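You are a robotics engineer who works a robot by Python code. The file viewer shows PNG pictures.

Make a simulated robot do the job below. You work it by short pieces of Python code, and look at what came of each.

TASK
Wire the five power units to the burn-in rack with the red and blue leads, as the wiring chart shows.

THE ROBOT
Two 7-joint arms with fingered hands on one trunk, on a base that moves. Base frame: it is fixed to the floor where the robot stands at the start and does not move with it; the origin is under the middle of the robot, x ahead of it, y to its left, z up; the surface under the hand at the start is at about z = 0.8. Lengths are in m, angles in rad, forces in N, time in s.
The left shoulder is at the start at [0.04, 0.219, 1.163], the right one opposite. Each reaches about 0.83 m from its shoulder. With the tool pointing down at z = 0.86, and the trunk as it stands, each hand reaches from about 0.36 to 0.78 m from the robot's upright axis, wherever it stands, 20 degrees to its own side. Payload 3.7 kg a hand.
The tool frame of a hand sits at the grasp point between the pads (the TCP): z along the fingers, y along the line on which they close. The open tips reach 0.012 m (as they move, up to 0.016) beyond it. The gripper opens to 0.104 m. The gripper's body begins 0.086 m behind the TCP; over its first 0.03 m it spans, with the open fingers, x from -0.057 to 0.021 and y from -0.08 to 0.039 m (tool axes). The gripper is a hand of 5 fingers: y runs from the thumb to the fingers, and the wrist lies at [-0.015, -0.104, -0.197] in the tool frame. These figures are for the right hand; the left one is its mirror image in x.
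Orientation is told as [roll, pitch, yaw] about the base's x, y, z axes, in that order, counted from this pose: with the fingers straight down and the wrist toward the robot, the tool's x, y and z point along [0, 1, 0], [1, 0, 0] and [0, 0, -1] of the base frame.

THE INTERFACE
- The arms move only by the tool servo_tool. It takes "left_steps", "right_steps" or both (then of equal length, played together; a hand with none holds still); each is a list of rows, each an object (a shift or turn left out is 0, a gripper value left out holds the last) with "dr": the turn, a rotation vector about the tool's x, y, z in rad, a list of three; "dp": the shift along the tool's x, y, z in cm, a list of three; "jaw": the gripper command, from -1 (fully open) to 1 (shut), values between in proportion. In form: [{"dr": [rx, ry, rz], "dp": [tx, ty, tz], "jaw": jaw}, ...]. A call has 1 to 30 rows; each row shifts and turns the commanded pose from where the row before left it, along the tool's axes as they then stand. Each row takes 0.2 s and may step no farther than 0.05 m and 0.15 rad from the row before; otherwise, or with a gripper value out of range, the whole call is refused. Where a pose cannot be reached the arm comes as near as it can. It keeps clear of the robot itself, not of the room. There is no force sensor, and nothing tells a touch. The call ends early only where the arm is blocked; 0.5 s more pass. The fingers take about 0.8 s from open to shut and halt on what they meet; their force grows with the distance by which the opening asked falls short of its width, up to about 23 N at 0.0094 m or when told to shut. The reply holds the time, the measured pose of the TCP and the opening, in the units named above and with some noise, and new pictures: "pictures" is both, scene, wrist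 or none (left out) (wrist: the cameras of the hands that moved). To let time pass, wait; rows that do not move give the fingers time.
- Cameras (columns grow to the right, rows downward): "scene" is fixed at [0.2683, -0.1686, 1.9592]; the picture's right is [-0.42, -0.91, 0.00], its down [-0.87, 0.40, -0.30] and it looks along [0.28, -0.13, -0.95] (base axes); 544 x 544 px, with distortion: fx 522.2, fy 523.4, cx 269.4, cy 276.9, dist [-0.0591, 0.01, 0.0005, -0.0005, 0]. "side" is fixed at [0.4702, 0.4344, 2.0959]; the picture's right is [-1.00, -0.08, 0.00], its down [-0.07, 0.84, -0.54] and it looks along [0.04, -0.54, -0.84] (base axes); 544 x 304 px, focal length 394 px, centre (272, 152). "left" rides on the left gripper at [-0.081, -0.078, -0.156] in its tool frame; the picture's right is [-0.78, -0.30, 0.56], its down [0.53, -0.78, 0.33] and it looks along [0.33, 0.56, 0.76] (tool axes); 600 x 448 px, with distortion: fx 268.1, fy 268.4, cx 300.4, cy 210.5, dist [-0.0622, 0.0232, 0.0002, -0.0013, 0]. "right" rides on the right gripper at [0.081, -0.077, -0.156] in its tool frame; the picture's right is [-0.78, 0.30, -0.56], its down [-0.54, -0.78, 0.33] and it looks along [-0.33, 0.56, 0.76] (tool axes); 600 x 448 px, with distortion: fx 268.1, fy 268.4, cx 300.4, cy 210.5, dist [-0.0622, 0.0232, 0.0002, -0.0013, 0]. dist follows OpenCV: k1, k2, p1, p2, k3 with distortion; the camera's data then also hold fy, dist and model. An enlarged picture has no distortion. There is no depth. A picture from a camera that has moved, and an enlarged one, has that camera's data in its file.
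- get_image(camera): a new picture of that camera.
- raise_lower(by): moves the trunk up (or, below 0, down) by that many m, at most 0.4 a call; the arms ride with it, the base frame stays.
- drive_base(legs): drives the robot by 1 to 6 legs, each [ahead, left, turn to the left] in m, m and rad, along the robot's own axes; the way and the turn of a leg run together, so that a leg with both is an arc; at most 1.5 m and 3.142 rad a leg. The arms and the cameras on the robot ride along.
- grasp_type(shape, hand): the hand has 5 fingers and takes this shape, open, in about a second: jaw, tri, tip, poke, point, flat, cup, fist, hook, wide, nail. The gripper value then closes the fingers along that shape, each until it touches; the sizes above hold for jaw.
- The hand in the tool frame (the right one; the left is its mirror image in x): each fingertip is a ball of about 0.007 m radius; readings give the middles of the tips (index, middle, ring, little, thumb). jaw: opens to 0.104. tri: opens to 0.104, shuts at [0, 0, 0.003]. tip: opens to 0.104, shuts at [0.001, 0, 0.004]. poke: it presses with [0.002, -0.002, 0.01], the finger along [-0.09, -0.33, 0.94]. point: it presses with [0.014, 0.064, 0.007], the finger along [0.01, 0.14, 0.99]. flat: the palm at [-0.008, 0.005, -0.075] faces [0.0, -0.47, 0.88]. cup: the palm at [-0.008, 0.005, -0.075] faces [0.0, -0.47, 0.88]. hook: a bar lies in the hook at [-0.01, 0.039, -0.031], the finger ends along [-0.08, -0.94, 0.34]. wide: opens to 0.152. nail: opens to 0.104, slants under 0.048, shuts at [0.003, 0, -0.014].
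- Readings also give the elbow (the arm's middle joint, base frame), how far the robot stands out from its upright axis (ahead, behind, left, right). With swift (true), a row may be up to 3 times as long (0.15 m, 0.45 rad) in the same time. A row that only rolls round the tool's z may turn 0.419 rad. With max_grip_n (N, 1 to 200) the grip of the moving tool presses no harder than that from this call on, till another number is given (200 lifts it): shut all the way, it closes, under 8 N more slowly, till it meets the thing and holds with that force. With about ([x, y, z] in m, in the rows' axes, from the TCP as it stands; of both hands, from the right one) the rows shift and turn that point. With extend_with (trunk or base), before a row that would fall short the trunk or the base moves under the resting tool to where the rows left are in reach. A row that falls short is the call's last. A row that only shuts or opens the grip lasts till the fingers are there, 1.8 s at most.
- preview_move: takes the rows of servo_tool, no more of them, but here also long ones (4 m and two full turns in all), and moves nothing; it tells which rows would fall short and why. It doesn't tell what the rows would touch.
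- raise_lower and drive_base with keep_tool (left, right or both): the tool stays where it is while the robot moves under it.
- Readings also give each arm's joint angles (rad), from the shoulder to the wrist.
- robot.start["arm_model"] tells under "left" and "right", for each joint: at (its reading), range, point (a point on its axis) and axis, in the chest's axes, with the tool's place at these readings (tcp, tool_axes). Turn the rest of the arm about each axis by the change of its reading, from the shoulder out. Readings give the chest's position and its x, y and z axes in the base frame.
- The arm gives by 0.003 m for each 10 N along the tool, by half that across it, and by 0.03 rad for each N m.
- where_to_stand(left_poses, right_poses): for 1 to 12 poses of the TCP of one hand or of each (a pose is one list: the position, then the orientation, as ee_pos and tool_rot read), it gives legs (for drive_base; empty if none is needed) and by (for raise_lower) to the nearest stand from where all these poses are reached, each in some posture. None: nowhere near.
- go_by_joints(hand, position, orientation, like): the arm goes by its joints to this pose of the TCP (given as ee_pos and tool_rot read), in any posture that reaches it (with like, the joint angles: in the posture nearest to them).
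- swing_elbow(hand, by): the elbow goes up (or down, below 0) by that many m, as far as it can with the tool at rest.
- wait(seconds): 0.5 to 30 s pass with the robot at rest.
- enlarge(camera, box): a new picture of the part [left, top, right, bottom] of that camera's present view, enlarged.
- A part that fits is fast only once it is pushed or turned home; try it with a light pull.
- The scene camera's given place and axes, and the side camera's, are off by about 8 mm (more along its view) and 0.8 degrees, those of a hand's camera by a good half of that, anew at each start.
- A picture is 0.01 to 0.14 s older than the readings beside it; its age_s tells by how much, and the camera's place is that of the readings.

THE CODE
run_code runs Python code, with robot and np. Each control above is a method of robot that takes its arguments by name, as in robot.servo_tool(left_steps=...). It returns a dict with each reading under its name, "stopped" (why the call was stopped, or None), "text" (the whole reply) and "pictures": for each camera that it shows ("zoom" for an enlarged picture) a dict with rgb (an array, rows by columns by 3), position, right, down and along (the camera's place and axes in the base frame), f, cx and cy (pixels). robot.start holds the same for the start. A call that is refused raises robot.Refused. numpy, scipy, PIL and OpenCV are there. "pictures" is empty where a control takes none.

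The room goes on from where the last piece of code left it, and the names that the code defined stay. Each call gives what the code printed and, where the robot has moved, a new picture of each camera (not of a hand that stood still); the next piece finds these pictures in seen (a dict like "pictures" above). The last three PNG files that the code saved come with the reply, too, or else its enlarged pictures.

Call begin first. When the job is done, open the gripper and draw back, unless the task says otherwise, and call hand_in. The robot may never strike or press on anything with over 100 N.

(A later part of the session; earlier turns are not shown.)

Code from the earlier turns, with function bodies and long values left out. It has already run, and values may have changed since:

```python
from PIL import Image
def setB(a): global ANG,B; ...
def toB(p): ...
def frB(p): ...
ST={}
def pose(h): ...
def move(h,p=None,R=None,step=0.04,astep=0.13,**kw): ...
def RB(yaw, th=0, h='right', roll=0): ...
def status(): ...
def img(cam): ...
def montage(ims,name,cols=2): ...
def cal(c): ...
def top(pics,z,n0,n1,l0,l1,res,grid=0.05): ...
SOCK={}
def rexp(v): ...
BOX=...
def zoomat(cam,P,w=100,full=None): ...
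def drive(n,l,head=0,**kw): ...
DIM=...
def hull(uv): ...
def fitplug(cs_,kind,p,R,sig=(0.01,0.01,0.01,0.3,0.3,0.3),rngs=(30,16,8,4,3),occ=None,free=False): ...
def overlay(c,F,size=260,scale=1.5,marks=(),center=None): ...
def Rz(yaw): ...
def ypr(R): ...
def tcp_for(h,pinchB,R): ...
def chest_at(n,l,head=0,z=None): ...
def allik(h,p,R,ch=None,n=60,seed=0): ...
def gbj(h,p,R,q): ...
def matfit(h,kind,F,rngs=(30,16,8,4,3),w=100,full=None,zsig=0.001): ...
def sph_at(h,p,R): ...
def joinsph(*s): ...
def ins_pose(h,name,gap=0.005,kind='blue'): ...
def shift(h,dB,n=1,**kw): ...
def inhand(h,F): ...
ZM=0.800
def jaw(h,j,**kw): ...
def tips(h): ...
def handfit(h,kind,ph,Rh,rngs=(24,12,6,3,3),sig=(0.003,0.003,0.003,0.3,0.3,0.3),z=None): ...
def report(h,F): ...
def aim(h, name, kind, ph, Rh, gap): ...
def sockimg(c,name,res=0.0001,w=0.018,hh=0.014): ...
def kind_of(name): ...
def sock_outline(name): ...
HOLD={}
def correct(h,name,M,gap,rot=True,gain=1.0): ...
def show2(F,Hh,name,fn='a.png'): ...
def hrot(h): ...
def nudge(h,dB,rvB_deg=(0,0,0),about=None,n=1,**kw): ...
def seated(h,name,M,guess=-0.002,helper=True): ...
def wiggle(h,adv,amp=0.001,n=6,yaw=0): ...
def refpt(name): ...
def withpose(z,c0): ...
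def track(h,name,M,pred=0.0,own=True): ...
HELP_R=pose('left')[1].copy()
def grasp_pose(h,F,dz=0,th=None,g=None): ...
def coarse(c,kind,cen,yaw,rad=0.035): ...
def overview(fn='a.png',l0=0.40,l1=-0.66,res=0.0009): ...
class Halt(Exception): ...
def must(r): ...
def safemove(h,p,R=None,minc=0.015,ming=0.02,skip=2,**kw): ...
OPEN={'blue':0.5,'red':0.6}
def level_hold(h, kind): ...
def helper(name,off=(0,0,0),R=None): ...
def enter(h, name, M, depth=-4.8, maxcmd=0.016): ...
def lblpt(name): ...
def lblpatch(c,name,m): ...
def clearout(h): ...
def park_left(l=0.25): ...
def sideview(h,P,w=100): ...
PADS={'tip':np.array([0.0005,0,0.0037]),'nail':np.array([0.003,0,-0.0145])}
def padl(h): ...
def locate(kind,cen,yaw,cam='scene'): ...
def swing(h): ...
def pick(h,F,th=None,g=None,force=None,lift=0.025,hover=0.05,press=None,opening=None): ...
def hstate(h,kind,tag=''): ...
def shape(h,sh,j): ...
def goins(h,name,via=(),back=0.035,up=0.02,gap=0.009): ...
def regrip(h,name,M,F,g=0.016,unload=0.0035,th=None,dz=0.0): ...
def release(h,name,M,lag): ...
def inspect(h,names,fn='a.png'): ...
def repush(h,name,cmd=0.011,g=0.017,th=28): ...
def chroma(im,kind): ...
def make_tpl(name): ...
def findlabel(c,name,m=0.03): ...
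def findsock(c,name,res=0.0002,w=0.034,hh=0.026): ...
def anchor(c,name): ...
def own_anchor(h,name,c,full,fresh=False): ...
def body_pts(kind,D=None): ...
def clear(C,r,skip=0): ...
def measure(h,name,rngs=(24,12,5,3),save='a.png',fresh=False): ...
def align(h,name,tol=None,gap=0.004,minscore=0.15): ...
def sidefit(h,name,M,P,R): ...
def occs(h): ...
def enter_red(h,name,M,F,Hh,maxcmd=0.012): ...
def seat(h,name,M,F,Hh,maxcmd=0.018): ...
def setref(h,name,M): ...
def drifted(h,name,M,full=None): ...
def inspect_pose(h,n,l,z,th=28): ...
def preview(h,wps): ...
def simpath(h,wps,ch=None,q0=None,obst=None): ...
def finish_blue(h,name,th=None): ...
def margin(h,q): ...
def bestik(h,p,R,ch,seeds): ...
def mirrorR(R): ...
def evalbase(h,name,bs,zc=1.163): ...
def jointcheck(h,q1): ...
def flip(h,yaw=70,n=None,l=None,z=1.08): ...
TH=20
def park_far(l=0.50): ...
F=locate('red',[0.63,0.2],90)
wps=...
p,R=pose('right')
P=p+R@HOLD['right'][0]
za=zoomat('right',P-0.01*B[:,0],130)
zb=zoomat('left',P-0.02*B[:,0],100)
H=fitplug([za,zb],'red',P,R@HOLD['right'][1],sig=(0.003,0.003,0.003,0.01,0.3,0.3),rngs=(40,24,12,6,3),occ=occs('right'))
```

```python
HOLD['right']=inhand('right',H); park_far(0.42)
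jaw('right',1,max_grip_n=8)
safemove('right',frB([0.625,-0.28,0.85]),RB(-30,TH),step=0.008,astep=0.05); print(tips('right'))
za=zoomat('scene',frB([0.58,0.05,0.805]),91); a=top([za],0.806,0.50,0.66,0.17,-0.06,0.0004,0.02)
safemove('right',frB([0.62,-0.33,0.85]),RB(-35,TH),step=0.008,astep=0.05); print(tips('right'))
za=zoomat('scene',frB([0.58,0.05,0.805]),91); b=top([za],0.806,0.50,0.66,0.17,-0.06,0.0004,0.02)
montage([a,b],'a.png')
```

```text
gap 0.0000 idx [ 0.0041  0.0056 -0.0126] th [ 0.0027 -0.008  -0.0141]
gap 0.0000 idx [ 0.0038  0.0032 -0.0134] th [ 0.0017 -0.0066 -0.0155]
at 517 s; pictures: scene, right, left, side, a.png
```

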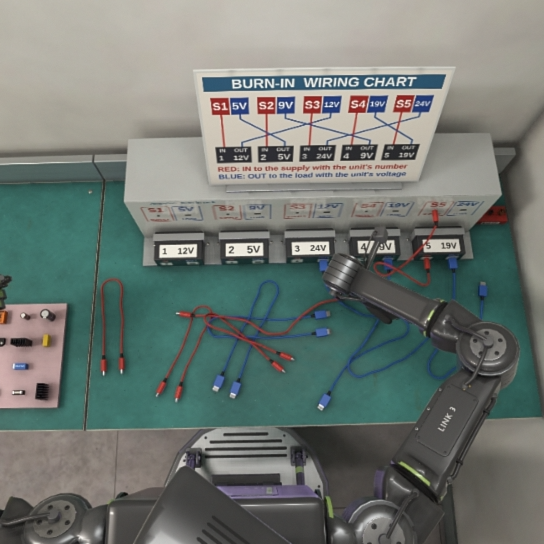

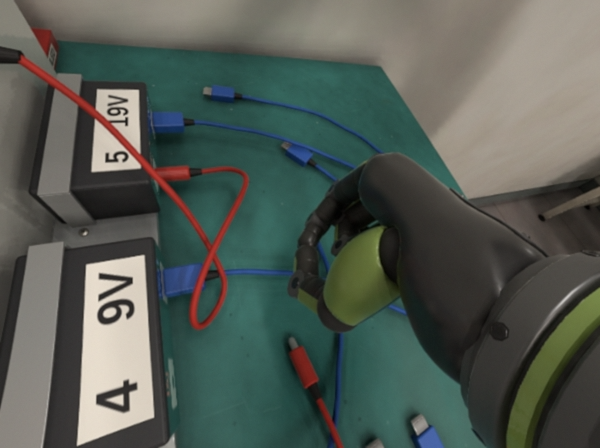

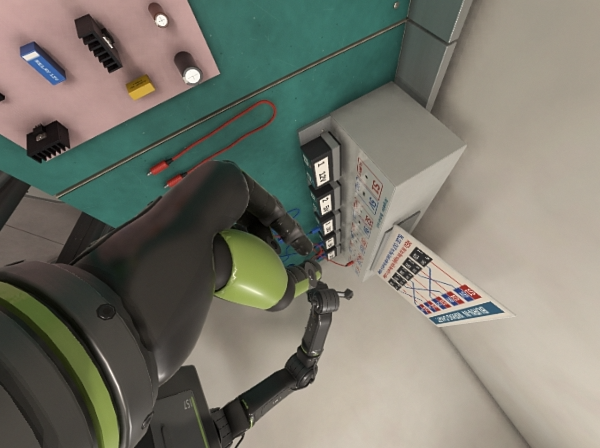

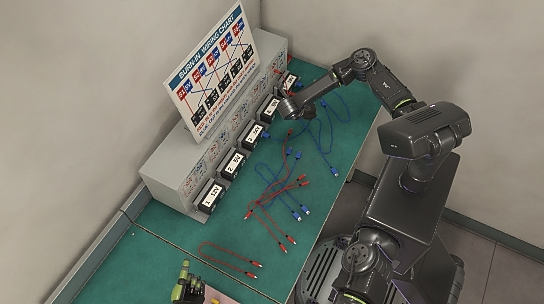

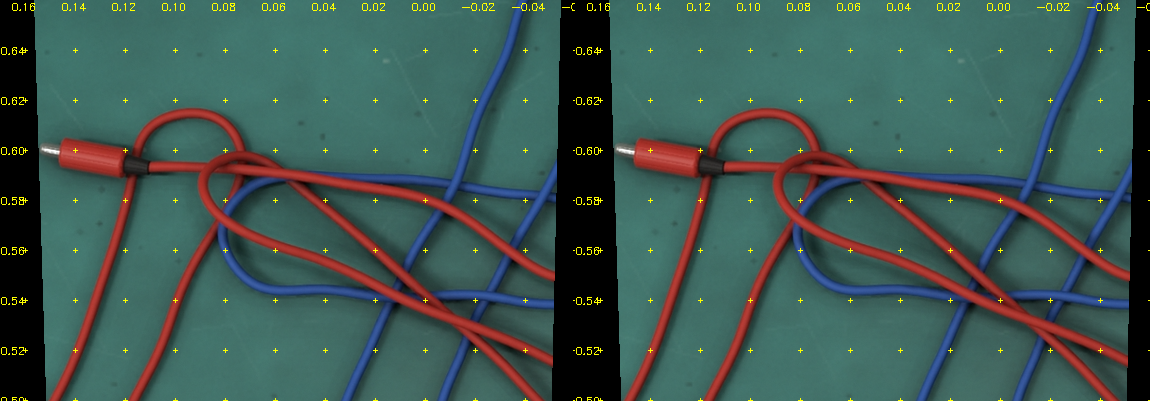

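```python
jaw('right',0.6,max_grip_n=4); must(nudge('right',[0,0,0.06],n=3)); shape('right','tip',0.66); park_far(0.52)
safemove('right',frB([0.60,-0.25,1.0]),RB(20,25),skip=0); flip('right')
Fd=locate('red',[0.497,-0.092],-113)
def W(n,l,z,yaw,th=12,h='right'): R=RB(yaw,th,h); return tcp_for(h,[n,l,z],R),R
wps=[W(0.55,-0.1,0.98,130),W(0.52,-0.08,0.93,190),grasp_pose('right',Fd,0.06,12),grasp_pose('right',Fd,0,12),grasp_pose('right',Fd,0.04,12),W(0.47,0.0,0.865,215),W(0.48,0.12,0.875,175),W(0.56,0.20,0.875,125),W(0.635,0.22,0.86,75),W(0.65,0.228,0.81,55)]
simpath('right',wps); print(preview('right',wps))
```

```text
flip to [ 2.18  1.14 -1.94  2.24  1.24 -1.12  1.7 ] (0.1199, 'wall') 0.442
located [ 0.4914 -0.1036  0.8058] [-113.7   -0.2    0. ] [57] [0.54]
    [ 0.55 -0.1   0.98] (0.1157, 'wall') 0.46 0.0 [ 1.88  1.03 -1.92  2.16  1.55 -0.74  0.52]
    [ 0.52 -0.08  0.93] (0.139, 'wall') 0.46 0.0 [ 1.6   0.78 -1.75  1.79  2.19 -1.1  -0.88]
    [ 0.5  -0.09  0.87] (0.0879, 'table') 0.47 0.0 [ 1.48  0.48 -1.79  1.58  2.12 -1.56 -1.64]
    [ 0.5  -0.09  0.81] (0.0279, 'table') 0.48 0.0 [ 1.38  0.44 -1.84  1.49  2.05 -1.49 -1.71]
    [ 0.5  -0.09  0.85] (0.0479, 'table') 0.48 0.0 [ 1.45  0.47 -1.81  1.55  2.1  -1.53 -1.66]
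    [0.47 0.   0.87] (0.0714, 'table') 0.41 0.0 [ 1.45  0.45 -1.77  1.7   2.12 -1.14 -1.08]
    [0.48 0.12 0.88] (0.0868, 'table') 0.32 0.0001 [ 1.61  0.26 -1.94  1.79  1.8  -0.56 -0.08]
    [0.56 0.2  0.88] (0.0951, 'table') 0.24 0.0001 [ 1.64 -0.   -1.97  1.64  0.95 -0.75  1.48]
    [0.63 0.22 0.86] (0.0481, 'units') 0.2 0.0 [ 1.51 -0.3  -1.91  1.21  0.93 -1.27  2.06]
    [0.65 0.23 0.81] (0.0229, 'units') 0.18 0.0873 [ 1.05 -0.35 -1.44  0.88  0.33 -1.65  2.03]
right hand would fall short: row 16 (row 16: the arm would meet the robot's body; short by 0.021 m and 0.14 rad; no clear posture reaches the last pose from here; it does with the base 0.071 m ahead and 0.071 to the left; it does with the tool turned by [0.244, -0.07, 0.035] rad about the base axes; with extend_with the robot lo
at 533 s; pictures: scene, right, left, side, 1475_zoom.png
```

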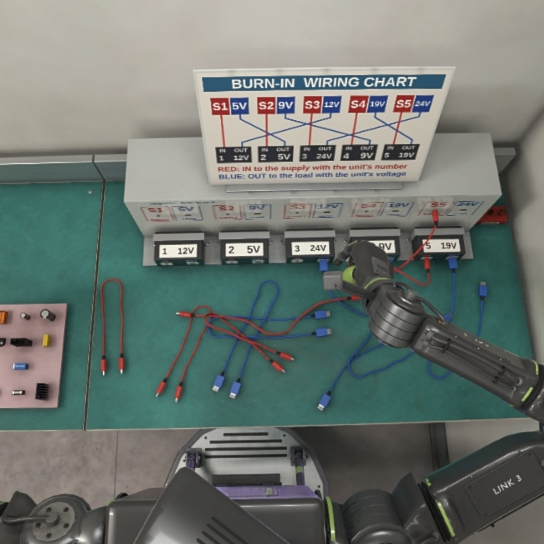

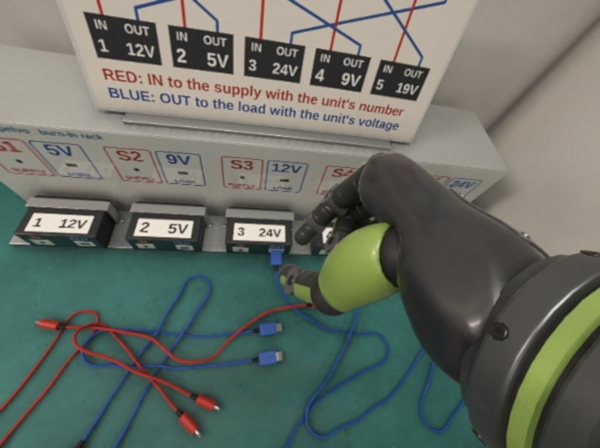

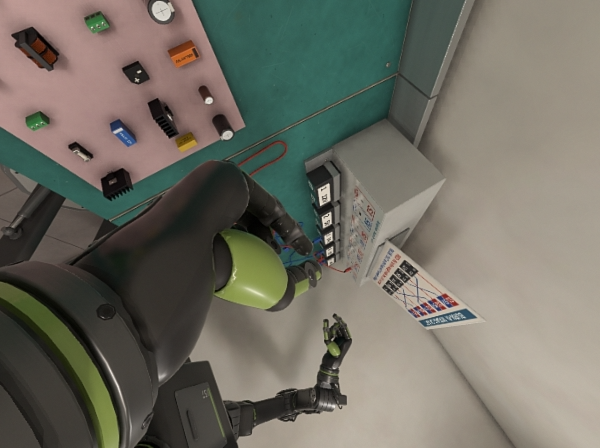

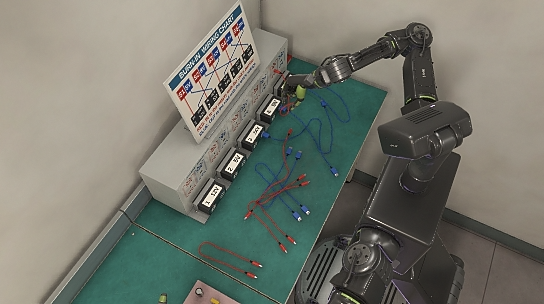

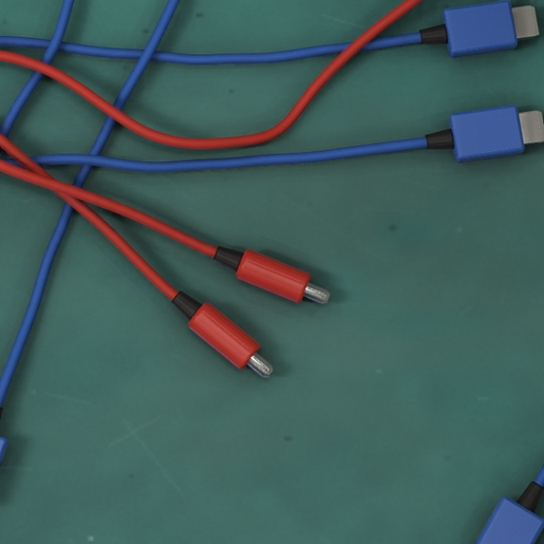

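```python
r=drive(0.14,0.05,12)
wps[-2:]=[W(0.635,0.22,0.86,80),W(0.648,0.226,0.81,65)]
t=preview('right',wps); print(t)
if not t.startswith('every'): raise Halt('reach')
safemove('right',*wps[0]); safemove('right',*wps[1])
H=pick('right',Fd,th=12,force=4,press=0.002,opening=0.66,lift=0.035)
```

```text
every row is in reach
mat fit [ 0.4902 -0.1055  0.8063] [-113.8    0.5   -0. ] [102] [0.17]
mat fit [ 0.4907 -0.1071  0.8067] [-113.8    0.2    0. ] [112] [0.22]
pad-shoulder in plug axes [-11.3  -1.1   3.4] pad z 0.81
plug [ 0.4911 -0.1056  0.8392] ypr [-113.     0.3   -0.1] n [52] [0.43] idx in plug [-11.1 -11.7   1.6] thumb [-12.1  10.4   3.3] gap 0.0044
at 547 s; pictures: scene, right, left, side, a.png
```

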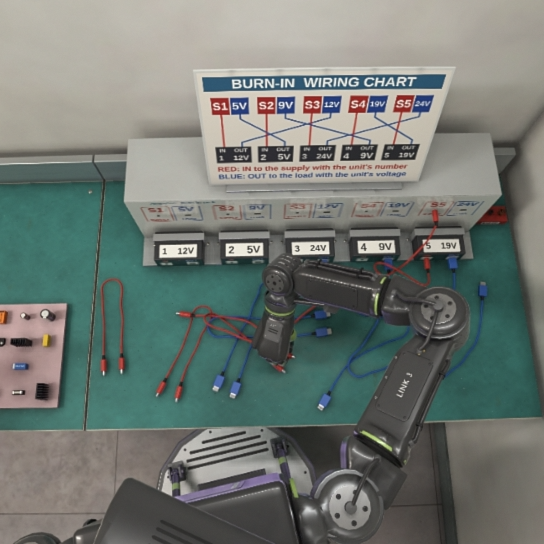

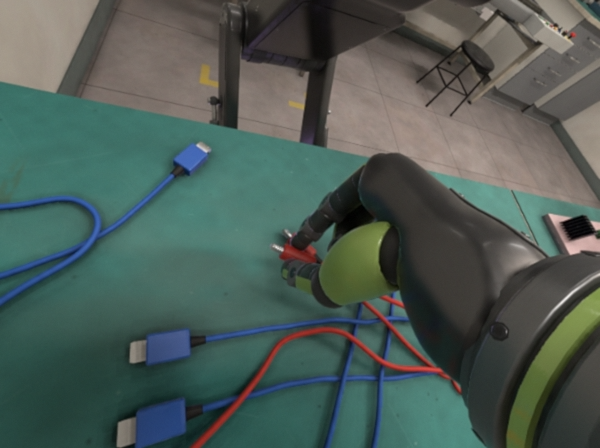

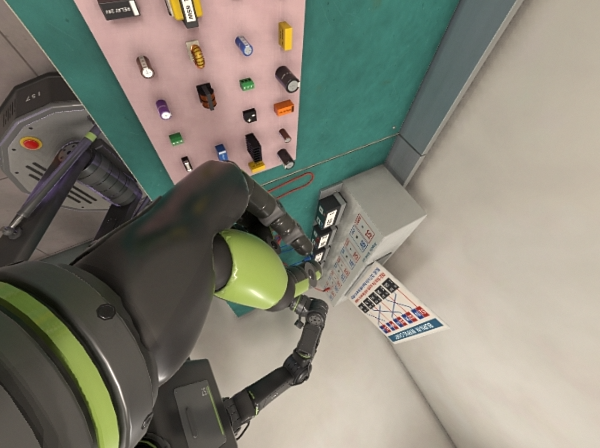

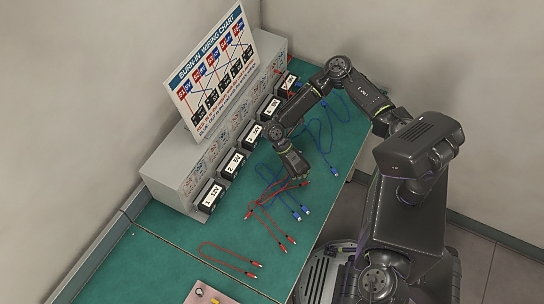

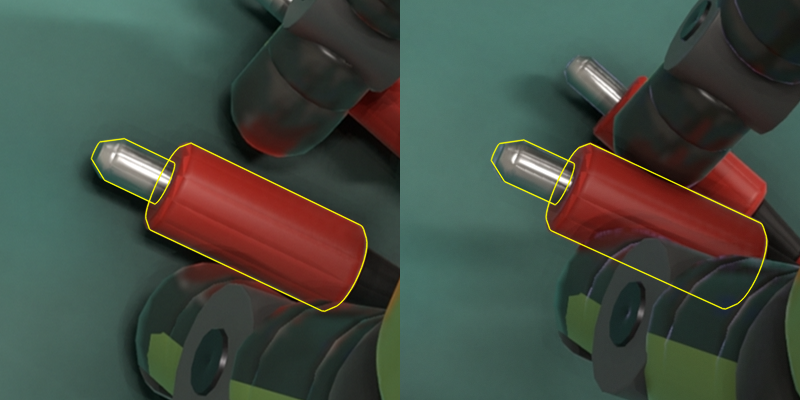

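```python
def carry(h,wps,step=0.015,astep=0.07):
    for p,R in wps:
        safemove(h,p,R,step=step,astep=astep,minc=0.005)
        if ST[h+'_finger_gap']<0.001: raise Halt('lost at %s'%toB(p).round(3))
def setdown(h,kind,n,l,yaw,th):
    carry(h,[W(n,l,ZM+0.022,yaw,th,h)]); must(move(h,*W(n,l,ZM+0.0095,yaw,th,h),step=0.005)); jaw(h,OPEN[kind]); must(nudge(h,[0,0,0.06],n=4))
carry('right',wps[5:9]); setdown('right','red',0.648,0.226,65,12)
safemove('right',*W(0.56,-0.02,1.0,70,20),skip=0); safemove('right',*W(0.56,-0.3,1.05,50,20),skip=0); overview()
```

```text
Traceback (most recent call last):
  File "code91", line 8, in <module>
    safemove('right',*W(0.56,-0.02,1.0,70,20),skip=0); safemove('right',*W(0.56,-0.3,1.05,50,20),skip=0); overview()
                                                       ~~~~~~~~^^^^^^^^^^^^^^^^^^^^^^^^^^^^^^^^^^^^^^^^^
  File "code41", line 31, in safemove
    if not t.startswith('every row'): raise Halt('reach: '+t[:500])
                                      ^^^^^^^^^^^^^^^^^^^^^^^^^^^^^
Halt: reach: right hand would fall short: row 1, 2, 3, 4 (row 1: joint 4 at its end (1 is at the shoulder); short by 0.031 m and 0.035 rad; another posture of the arm reaches the last pose; with extend_with the robot looks for a place from which the rows are in reach)
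right fingertips at the last pose, as now bent (base frame): [[0.405, -0.508, 1.049], [0.373, -0.5, 1.095], [0.355, -0.506, 1.097], [0.343, -0.511, 1.098], [0.389, -0.476, 1.05]]
at 567 s; pictures: scene, right, side
```

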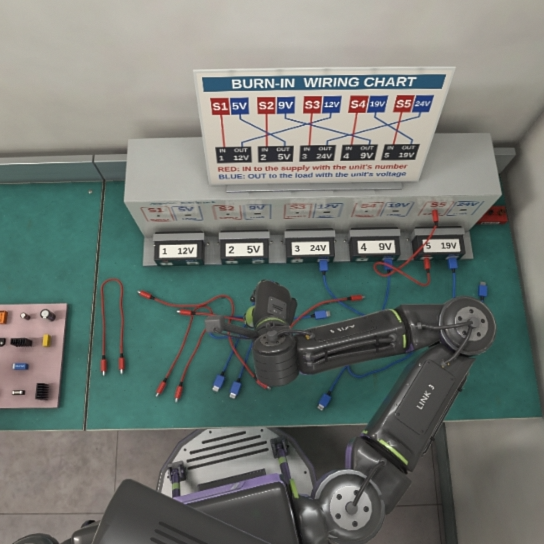

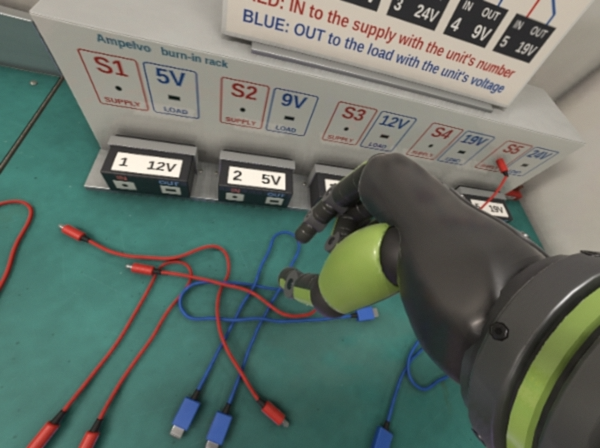

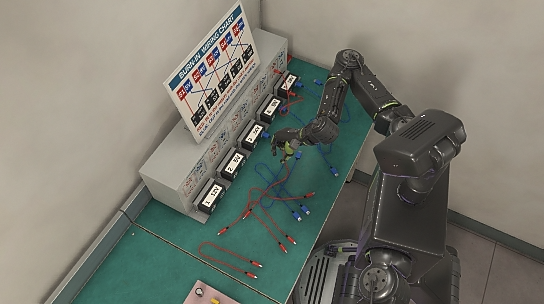

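```python
full=img('right'); zs=[zoomat('right',frB(p),170,full) for p in ([0.60,0.14,0.805],[0.59,0.02,0.805],[0.50,0.03,0.805])]
Image.fromarray(top([cal(full)]+zs,0.805,0.40,0.70,0.28,-0.12,0.0004,0.02)).save('a.png'); status()
```

```text
left B [0.4788 0.6313 1.0826] z [ 0.59 -0.79  0.18] x [-0.78 -0.61 -0.12] gap 0.0075 tip elb [0.113 0.589 1.153] q [ 0.94  1.48 -0.92  1.04  2.62 -1.52  1.46]
right B [ 0.5595 -0.0256  1.0022] z [ 0.12  0.32 -0.94] x [0.32 0.88 0.34] gap 0.0225 tip elb [ 0.474 -0.356  1.16 ] q [ 1.52  0.94 -1.45  2.51  0.89 -1.72  2.17]
base B [0.1408 0.0462] head 11.5 chest z 1.1691 t 566.8
at 567 s; pictures: a.png
```

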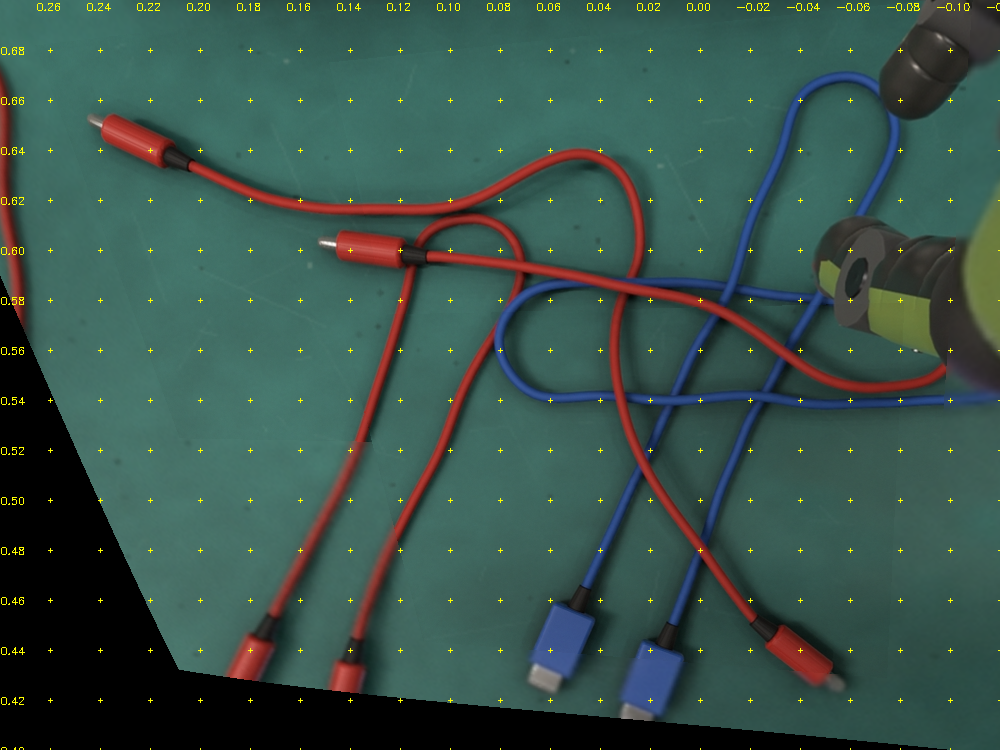

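```python
F=locate('red',[0.601,0.133],85,'right'); jaw('right',0.62)
safemove('right',*grasp_pose('right',F,0.06,12)); safemove('right',*grasp_pose('right',F,0.018,12)); F=matfit('right','red',F)
must(move('right',*grasp_pose('right',F,0.007,12),step=0.005)); must(nudge('right',[-0.021,0,0],n=5)); must(nudge('right',[0.005,0,0.012],n=2))
F=dict(F,p=F['p']+frB([-0.016,0,0])); F=matfit('right','red',F,rngs=(50,30,16,8,4,3))
Image.fromarray(overlay(F['cams'][0],F,440,1.0)).save('a.png')
```

```text
located [0.602  0.1439 0.8057] [82.2 -0.   0. ] [78] [0.21]
mat fit [0.6034 0.1448 0.8065] [82.6  0.3  0. ] [100] [0.12]
mat fit [0.59   0.1433 0.8061] [99.3  0.9  0.1] [127] [0.16]
at 574 s; pictures: scene, right, side, a.png
```

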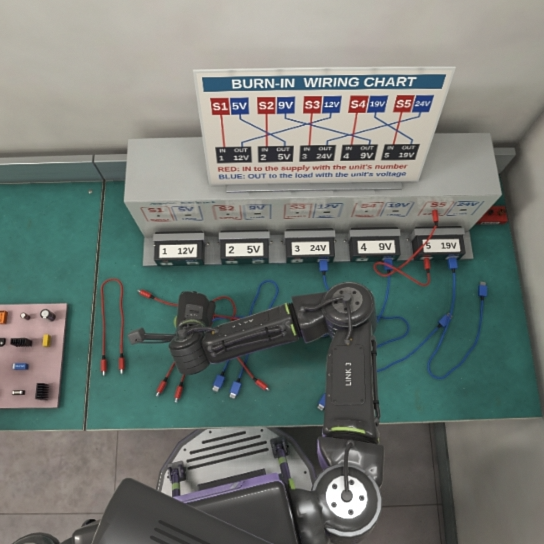

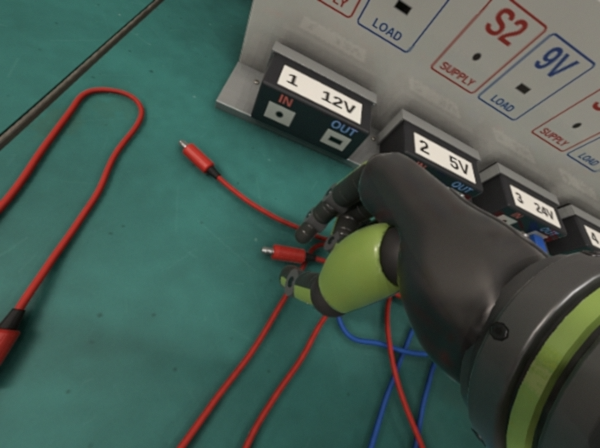

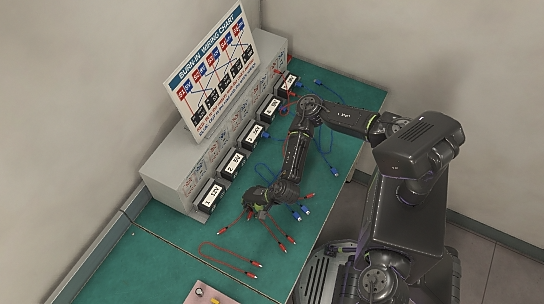

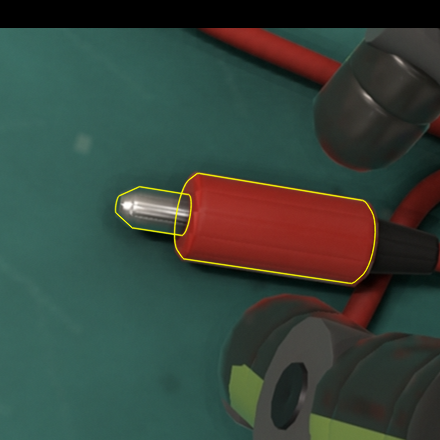

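```python
H=pick('right',F,th=12,force=4,press=0.002,opening=0.66,lift=0.03,g=0.011,hover=0.025)
carry('right',[W(0.60,0.10,0.86,85),W(0.635,0.0,0.87,55),W(0.64,-0.10,0.85,25)]); setdown('right','red',0.635,-0.115,15,12)
safemove('right',*W(0.60,-0.2,0.97,30,20),skip=0); r=drive(0.145,0.0,0); status()
```

```text
mat fit [0.5889 0.1435 0.8054] [99.7  0.4  0. ] [89] [0.22]
mat fit [0.5895 0.1436 0.8049] [99.9  0.3  0. ] [90] [0.28]
pad-shoulder in plug axes [-10.3  -0.2   4.9] pad z 0.8082
plug [0.5856 0.1427 0.8285] ypr [101.9   1.5   0.2] n [51] [0.4] idx in plug [-10.7  -9.8   4.1] thumb [-11.1  11.4   4.5] gap 0.0001
Traceback (most recent call last):
  File "code94", line 1, in <module>
    H=pick('right',F,th=12,force=4,press=0.002,opening=0.66,lift=0.03,g=0.011,hover=0.025)
  File "code57", line 15, in pick
    if H['n'][0]<30 or ST[h+'_finger_gap']<0.001: raise Halt('not held')
                                                  ^^^^^^^^^^^^^^^^^^^^^^
Halt: not held
at 581 s; pictures: scene, right, side, a.png
```

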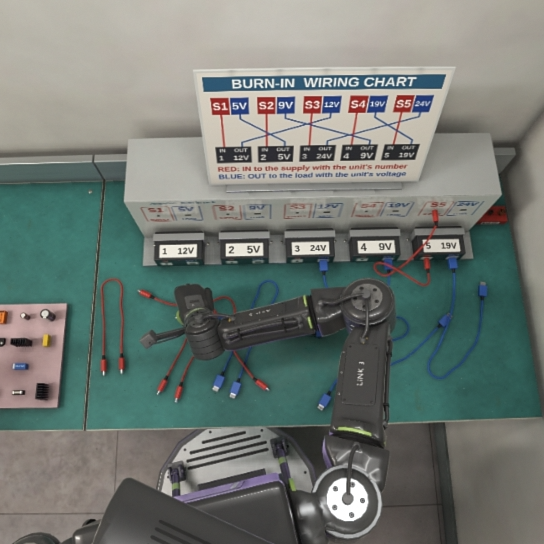

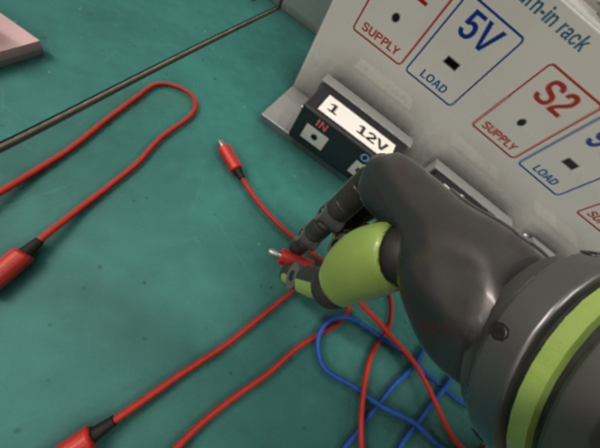

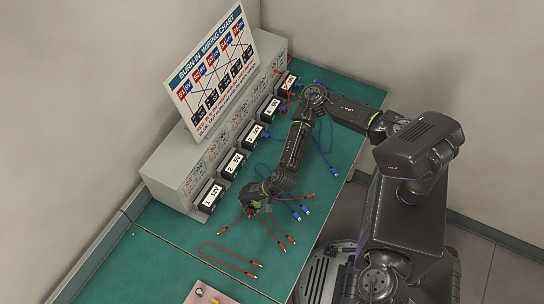

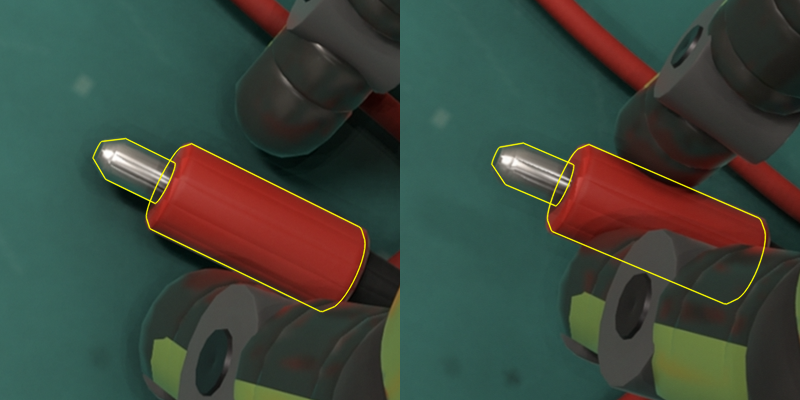

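```python
def held(h):
    ft=np.array(ST[h+'_fingertips']); return np.linalg.norm(ft[0]-ft[4])>0.0165
def carry(h,wps,step=0.015,astep=0.07):
    for p,R in wps:
        safemove(h,p,R,step=step,astep=astep,minc=0.005)
        if not held(h): raise Halt('lost at %s'%toB(p).round(3))
def pick(h,F,th=None,g=None,force=None,lift=0.025,hover=0.05,press=None,opening=None):
    kind=F['kind']; jaw(h,opening or OPEN[kind]); force=force or {'blue':12,'red':4}[kind]; press={'blue':0.0005,'red':0.002}[kind] if press is None else press
    safemove(h,*grasp_pose(h,F,hover,th,g))
    safemove(h,*grasp_pose(h,F,0.016,th,g),minc=0.0); F=matfit(h,kind,F,rngs=(40,20,8,4,3))
    if F['n'][0]<60 or F['med'][0]>0.7: Image.fromarray(overlay(F['cams'][0],F,400,1.2)).save('a.png'); raise Halt('poor fit')
    must(move(h,*grasp_pose(h,F,0.009,th,g),step=0.005)); F=matfit(h,kind,F,rngs=(12,6,3))
    must(move(h,*grasp_pose(h,F,-press,th,g),step=0.004))
    p,R=pose(h); H0=handfit(h,kind,R.T@(F['p']-p),R.T@F['R'],sig=(0.003,0.003,0.001,0.02,0.02,0.1)); HOLD[h]=inhand(h,H0)
    print('pad-shoulder in plug axes',((p+R@padl(h)-H0['p'])@H0['R']*1000).round(1),'pad z',toB(p+R@padl(h))[2].round(4))
    jaw(h,1,max_grip_n=force); must(shift(h,[0,0,lift],n=4))
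    H=handfit(h,kind,*HOLD[h],sig=(0.002,0.002,0.001,0.03,0.02,0.15)); HOLD[h]=inhand(h,H); report(h,H)
    montage([overlay(H0['cams'][0],H0,400,0.8),overlay(H['cams'][0],H,400,0.8)],'a.png')
    if H['n'][0]<30 or not held(h): raise Halt('not held')
    return H
def goins(h,name,via=(),back=0.035,up=0.02,gap=0.009):
    kind=kind_of(name)
    if kind=='blue': level_hold(h,kind)
    carry(h,via,step=0.02,astep=0.08)
    p,R=aim(h,name,kind,*HOLD[h],gap); mc=-0.002 if ST[h+'_shape']=='nail' else 0.005
    carry(h,[(p+frB([-back,0,up]),R)],step=0.02,astep=0.08)
    full=img(h); a=own_anchor(h,name,zoomat(h,frB(SOCK[name]),full=full),full,True); print('anchor score %.2f'%a['score'],(toB(a['shift'])*1000).round(1))
    H=handfit(h,kind,*HOLD[h],rngs=(24,12,6,3),sig=(0.002,0.002,0.0007,0.02,0.03,0.15))
    if H['n'][0]<45 or H['med'][0]>1.0: report(h,H); Image.fromarray(overlay(H['cams'][0],H,440,1.0)).save('a.png'); raise Halt('moved in grip')
    safemove(h,p,R,step=0.012,minc=mc)
    H=handfit(h,kind,*HOLD[h],rngs=(24,12,6,3),sig=(0.002,0.002,0.0007,0.02,0.03,0.15)); report(h,H)
    if H['n'][0]<30 or not held(h): raise Halt('lost')
    HOLD[h]=inhand(h,H)
carry('right',[W(0.60,0.10,0.855,85),W(0.635,0.0,0.865,55),W(0.64,-0.10,0.85,25)]); setdown('right','red',0.635,-0.115,15,12)
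safemove('right',*W(0.62,-0.2,0.95,20,20),skip=0); r=drive(0.145,0.0,0); status()
```

```text
left B [0.5947 0.5056 1.0824] z [ 0.42 -0.89  0.17] x [-0.89 -0.44 -0.11] gap 0.0075 tip elb [0.223 0.535 1.147] q [ 0.96  1.48 -0.92  1.04  2.61 -1.53  1.48]
right B [ 0.564  -0.3372  0.9527] z [ 0.33  0.05 -0.94] x [0.93 0.14 0.34] gap 0.0222 tip elb [ 0.324 -0.502  1.134] q [ 1.35  1.18 -1.43  2.31  0.82 -1.93  2.54]
base B [ 0.1455 -0.001 ] head 0.3 chest z 1.1614 t 595.1
at 595 s; pictures: scene, right, left, side
```

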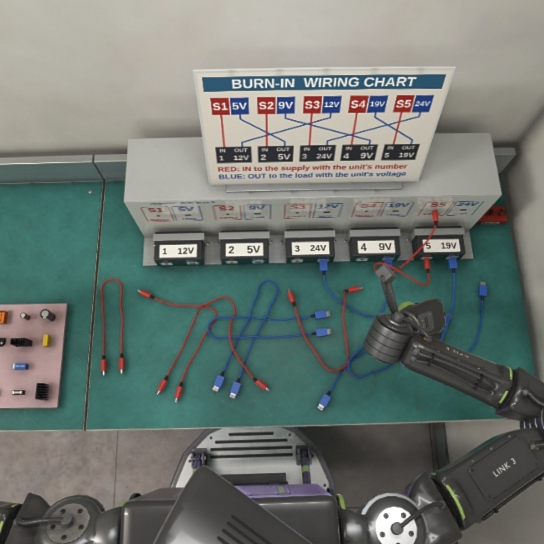

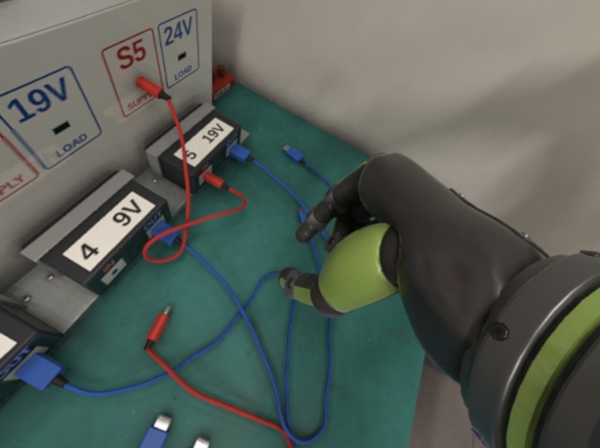

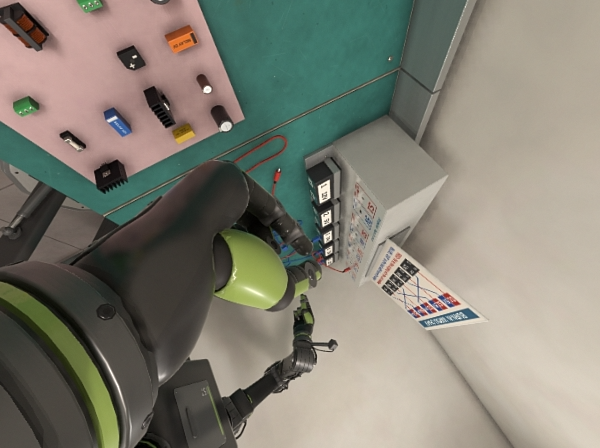

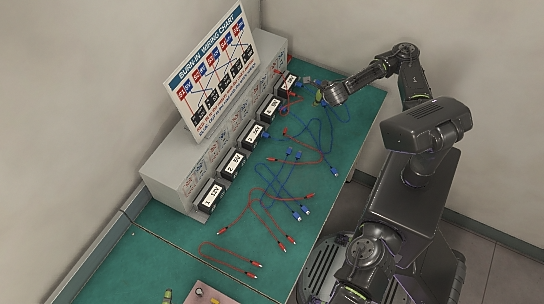

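```python
flip('right'); safemove('right',*W(0.60,-0.50,1.03,10,20),skip=0)
F=locate('red',[0.645,-0.255],-80)
wl=[W(0.56,0.25,1.03,-70,15,'left'),W(0.60,-0.15,0.95,-78,12,'left'),grasp_pose('left',F,0.06,12),grasp_pose('left',F,0,12),W(0.635,-0.25,0.82,-20,12,'left')]
simpath('left',wl); print(preview('left',wl)); status()
```

```text
flip to [ 1.55  1.16 -1.2   2.24 -1.96  1.38 -1.56] (0.0983, 'wall') 0.439
located [ 0.649  -0.2663  0.8058] [-80.  -0.  -0.] [54] [0.48]
    [0.56 0.25 1.03] (0.1676, 'foam') 0.51 0.0 [ 1.19  1.23 -0.89  2.37  1.1  -1.55  1.46]
    [ 0.6  -0.15  0.95] (0.1396, 'rack') 0.12 0.0 [ 1.31 -0.11 -1.38  1.6   0.62 -1.76  1.78]
    [ 0.65 -0.25  0.87] (0.0451, 'units') 0.09 0.09 [ 1.38 -0.35 -1.73  0.96  0.82 -1.35  1.85]
    [ 0.65 -0.25  0.81] (0.0172, 'units') 0.1 0.103 [ 1.3  -0.35 -1.88  0.9   0.82 -1.25  1.9 ]
    [ 0.63 -0.25  0.82] (0.0201, 'units') 0.07 0.2224 [ 1.27 -0.35 -1.6   0.9   0.82 -1.85  2.83]
left hand would fall short: row 8, 9, 10, 11 (row 8: joint 2 at its end (1 is at the shoulder); short by 0.013 m and 0.0 rad; no clear posture reaches the last pose from here; it does with the base 0.0 m ahead and -0.2 to the left; with extend_with the robot looks for a place from which the rows are in reach)
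left B [0.5945 0.5051 1.0826] z [ 0.42 -0.89  0.18] x [-0.89 -0.45 -0.12] gap 0.0075 tip elb [0.221 0.533 1.143] q [ 0.97  1.48 -0.92  1.04  2.61 -1.53  1.48]
right B [ 0.598  -0.5024  1.0338] z [ 0.34  0.06 -0.94] x [0.92 0.17 0.34] gap 0.0222 tip elb [ 0.236 -0.53   1.155] q [ 1.43  1.48 -1.24  1.97 -2.23  1.63 -1.23]
base B [ 0.1456 -0.001 ] head 0.3 chest z 1.1598 t 605.2
at 605 s; pictures: scene, right, side, 1557_zoom.png
```

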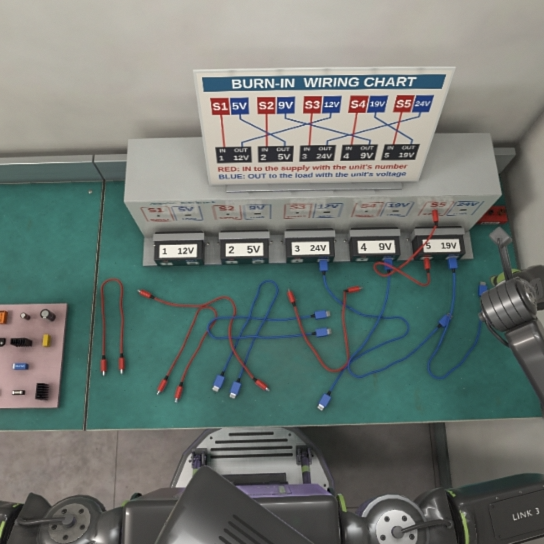

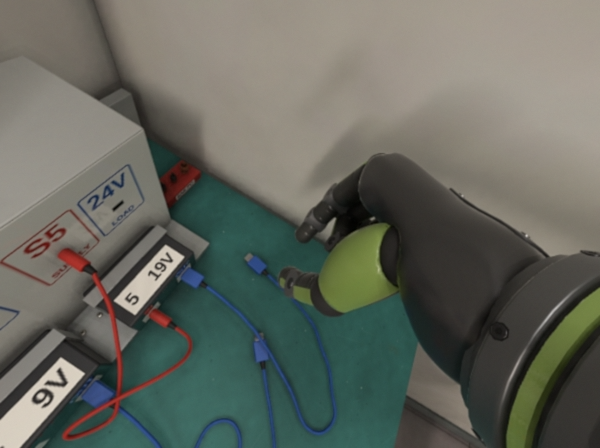

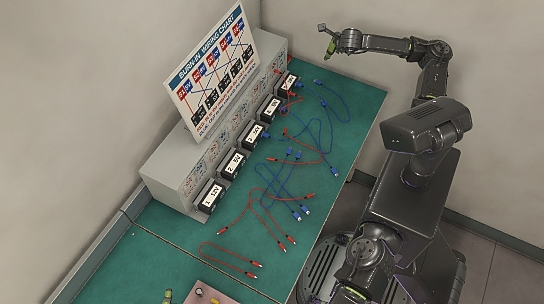

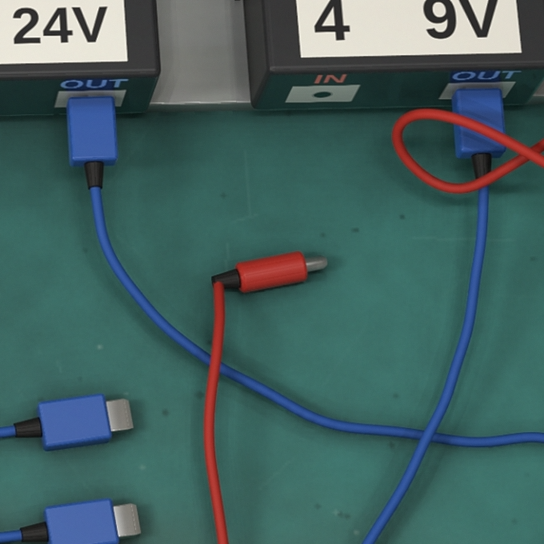

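```python
status()
overview()
names=[k for k,v in globals().items() if callable(v) and getattr(v,'__module__',None)=='__main__']
print(names)
```

```text
left B [0.5945 0.5051 1.0826] z [ 0.42 -0.89  0.18] x [-0.89 -0.45 -0.12] gap 0.0075 tip elb [0.221 0.533 1.143] q [ 0.97  1.48 -0.92  1.04  2.61 -1.53  1.48]
right B [ 0.598  -0.5024  1.0338] z [ 0.34  0.06 -0.94] x [0.92 0.17 0.34] gap 0.0222 tip elb [ 0.236 -0.53   1.155] q [ 1.43  1.48 -1.24  1.97 -2.23  1.63 -1.23]
base B [ 0.1456 -0.001 ] head 0.3 chest z 1.1598 t 605.2
[]
at 605 s; pictures: a.png
```

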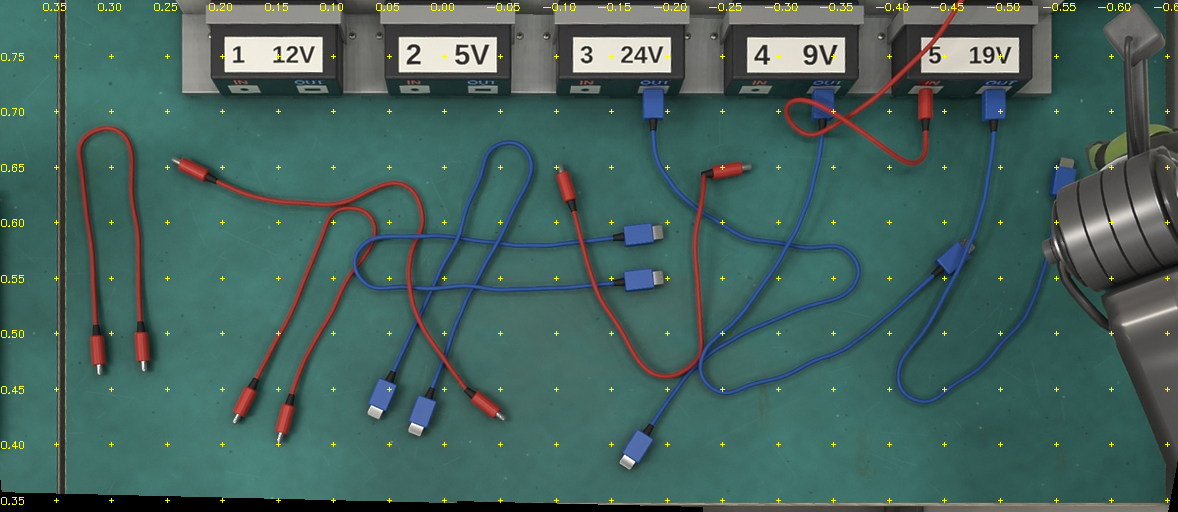

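```python
import types
import inspect as _insp2
print(DIM,PADS,BOX)
z=zoomat('scene',frB([0.66,-0.25,0.81]),w=90)
Image.fromarray(top([z],0.806,0.57,0.74,-0.16,-0.34,0.0002,0.02)).save('a.png')
```

```text
{'blue': {'L': 0.0254, 'w': 0.00875, 't': 0.0048, 'pl': 0.0093, 'pw': 0.0058, 'pt': 0.00225}, 'red': {'L': 0.0257, 'w': 0.00578, 't': 0.00578, 'pl': 0.0093, 'pw': 0.00275, 'pt': 0.00275}} {'tip': array([0.0005, 0.    , 0.0037]), 'nail': array([ 0.003 ,  0.    , -0.0145])} {'table': ([0.346, -0.66, 0.7], [1.1, 2, 0.7975]), 'rack': ([0.787, -0.545, 0.7], [1.1, 0.235, 1.0]), 'units': ([0.712, -0.545, 0.7], [0.8, 0.235, 0.857]), 'chart': ([0.815, -0.38, 1.0], [1.0, 0.08, 1.3]), 'wall': ([-2, -1, 0], [2, -0.665, 3]), 'foam': ([0.39, 0.4, 0.7], [0.64, 0.7, 0.85])}
at 605 s; pictures: a.png
```

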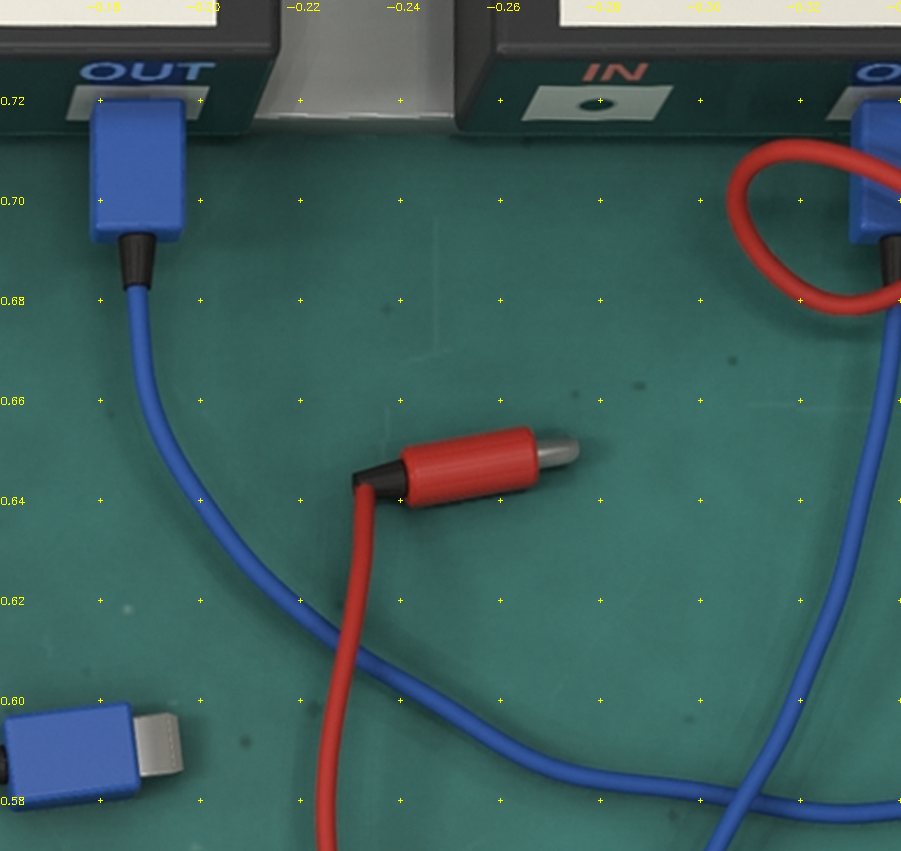

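```python
F=locate('red',[0.647,-0.254],-80)
for yaw,th in[(-80,30),(-70,25),(-60,20),(-60,28),(-50,20),(-45,15)]:
    print(yaw,th)
    simpath('right',[W(0.62,-0.27,0.90,yaw,th),W(0.647,-0.253,0.81,yaw,th),W(0.645,-0.26,0.812,10,14)])
```

```text
located [ 0.649  -0.2663  0.8058] [-80.   0.  -0.] [54] [0.48]
-80 30
    [ 0.62 -0.27  0.9 ] (0.0471, 'rack') 0.49 0.0002 [ 1.67  0.35 -2.11  1.17 -1.29  1.96  0.74]
    [ 0.65 -0.25  0.81] (-0.0027, 'rack') 0.47 0.0 [ 1.44  0.15 -2.14  0.76 -1.36  1.87  0.58]
    [ 0.64 -0.26  0.82] (0.007, 'units') 0.47 0.0 [ 1.77  0.52 -2.4   1.8  -2.06  1.34 -0.22]
-70 25
    [ 0.62 -0.27  0.9 ] (0.0677, 'rack') 0.5 0.0002 [ 1.66  0.43 -2.02  1.3  -1.4   1.96  0.62]
    [ 0.65 -0.25  0.81] (0.0089, 'units') 0.48 0.0 [ 1.46  0.25 -2.06  0.95 -1.47  1.84  0.49]
    [ 0.64 -0.26  0.82] (0.0117, 'units') 0.48 0.0 [ 1.72  0.57 -2.32  1.79 -2.1   1.4  -0.25]
-60 20
    [ 0.62 -0.27  0.9 ] (0.0697, 'wall') 0.5 0.0002 [ 1.65  0.49 -1.96  1.4  -1.48  1.96  0.47]
    [ 0.65 -0.25  0.81] (0.0131, 'units') 0.49 0.0 [ 1.47  0.32 -2.    1.09 -1.56  1.82  0.37]
    [ 0.64 -0.26  0.82] (0.0163, 'units') 0.49 0.0 [ 1.67  0.6  -2.25  1.79 -2.14  1.45 -0.28]
-60 28
    [ 0.62 -0.27  0.9 ] (0.0694, 'wall') 0.5 0.0003 [ 1.66  0.44 -2.02  1.43 -1.52  1.96  0.59]
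    [ 0.65 -0.25  0.81] (0.0158, 'units') 0.48 0.0 [ 1.47  0.27 -2.07  1.11 -1.6   1.83  0.49]
    [ 0.64 -0.26  0.82] (0.0191, 'units') 0.48 0.0 [ 1.7   0.58 -2.29  1.79 -2.11  1.42 -0.26]
-50 20
    [ 0.62 -0.27  0.9 ] (0.0693, 'wall') 0.51 0.0003 [ 1.65  0.52 -1.94  1.51 -1.59  1.96  0.38]
    [ 0.65 -0.25  0.81] (0.0193, 'units') 0.49 0.0 [ 1.47  0.36 -1.99  1.22 -1.68  1.81  0.3 ]
    [ 0.64 -0.26  0.82] (0.023, 'units') 0.49 0.0 [ 1.64  0.62 -2.21  1.79 -2.16  1.47 -0.3 ]
-45 15
    [ 0.62 -0.27  0.9 ] (0.0693, 'wall') 0.51 0.0003 [ 1.64  0.56 -1.9   1.52 -1.61  1.96  0.24]
    [ 0.65 -0.25  0.81] (0.0201, 'units') 0.5 0.0 [ 1.46  0.4  -1.95  1.24 -1.7   1.81  0.18]
    [ 0.64 -0.26  0.82] (0.0241, 'units') 0.5 0.0 [ 1.61  0.64 -2.16  1.79 -2.18  1.5  -0.31]
at 605 s; pictures: 1569_zoom.png
```

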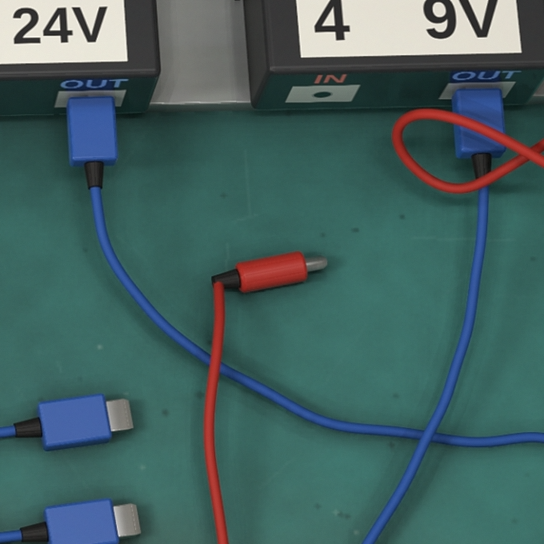

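```python
h='right'; shape(h,'tip',0.62)
safemove(h,*W(0.62,-0.27,0.90,-58,18),skip=0)
safemove(h,*W(0.647,-0.254,0.835,-58,18),skip=0,minc=0.005)
F=matfit(h,'red',F,rngs=(40,20,8,4,3))
Image.fromarray(overlay(F['cams'][0],F,500,1.0)).save('a.png'); status()
```

```text
mat fit [ 0.648  -0.2674  0.805 ] [-79.8  -0.5  -0. ] [105] [0.16]
left B [0.5943 0.5059 1.0826] z [ 0.42 -0.89  0.18] x [-0.89 -0.44 -0.12] gap 0.0075 tip elb [0.222 0.537 1.149] q [ 0.93  1.49 -0.9   1.05  2.61 -1.52  1.48]
right B [ 0.6455 -0.2511  0.8388] z [ 0.16 -0.26 -0.95] x [ 0.5  -0.81  0.31] gap 0.0206 tip elb [ 0.495 -0.303  1.154] q [ 1.58  0.33 -2.11  1.16 -1.44  1.78  0.34]
base B [ 0.1456 -0.001 ] head 0.3 chest z 1.1635 t 610.2
at 610 s; pictures: scene, right, side, a.png
```

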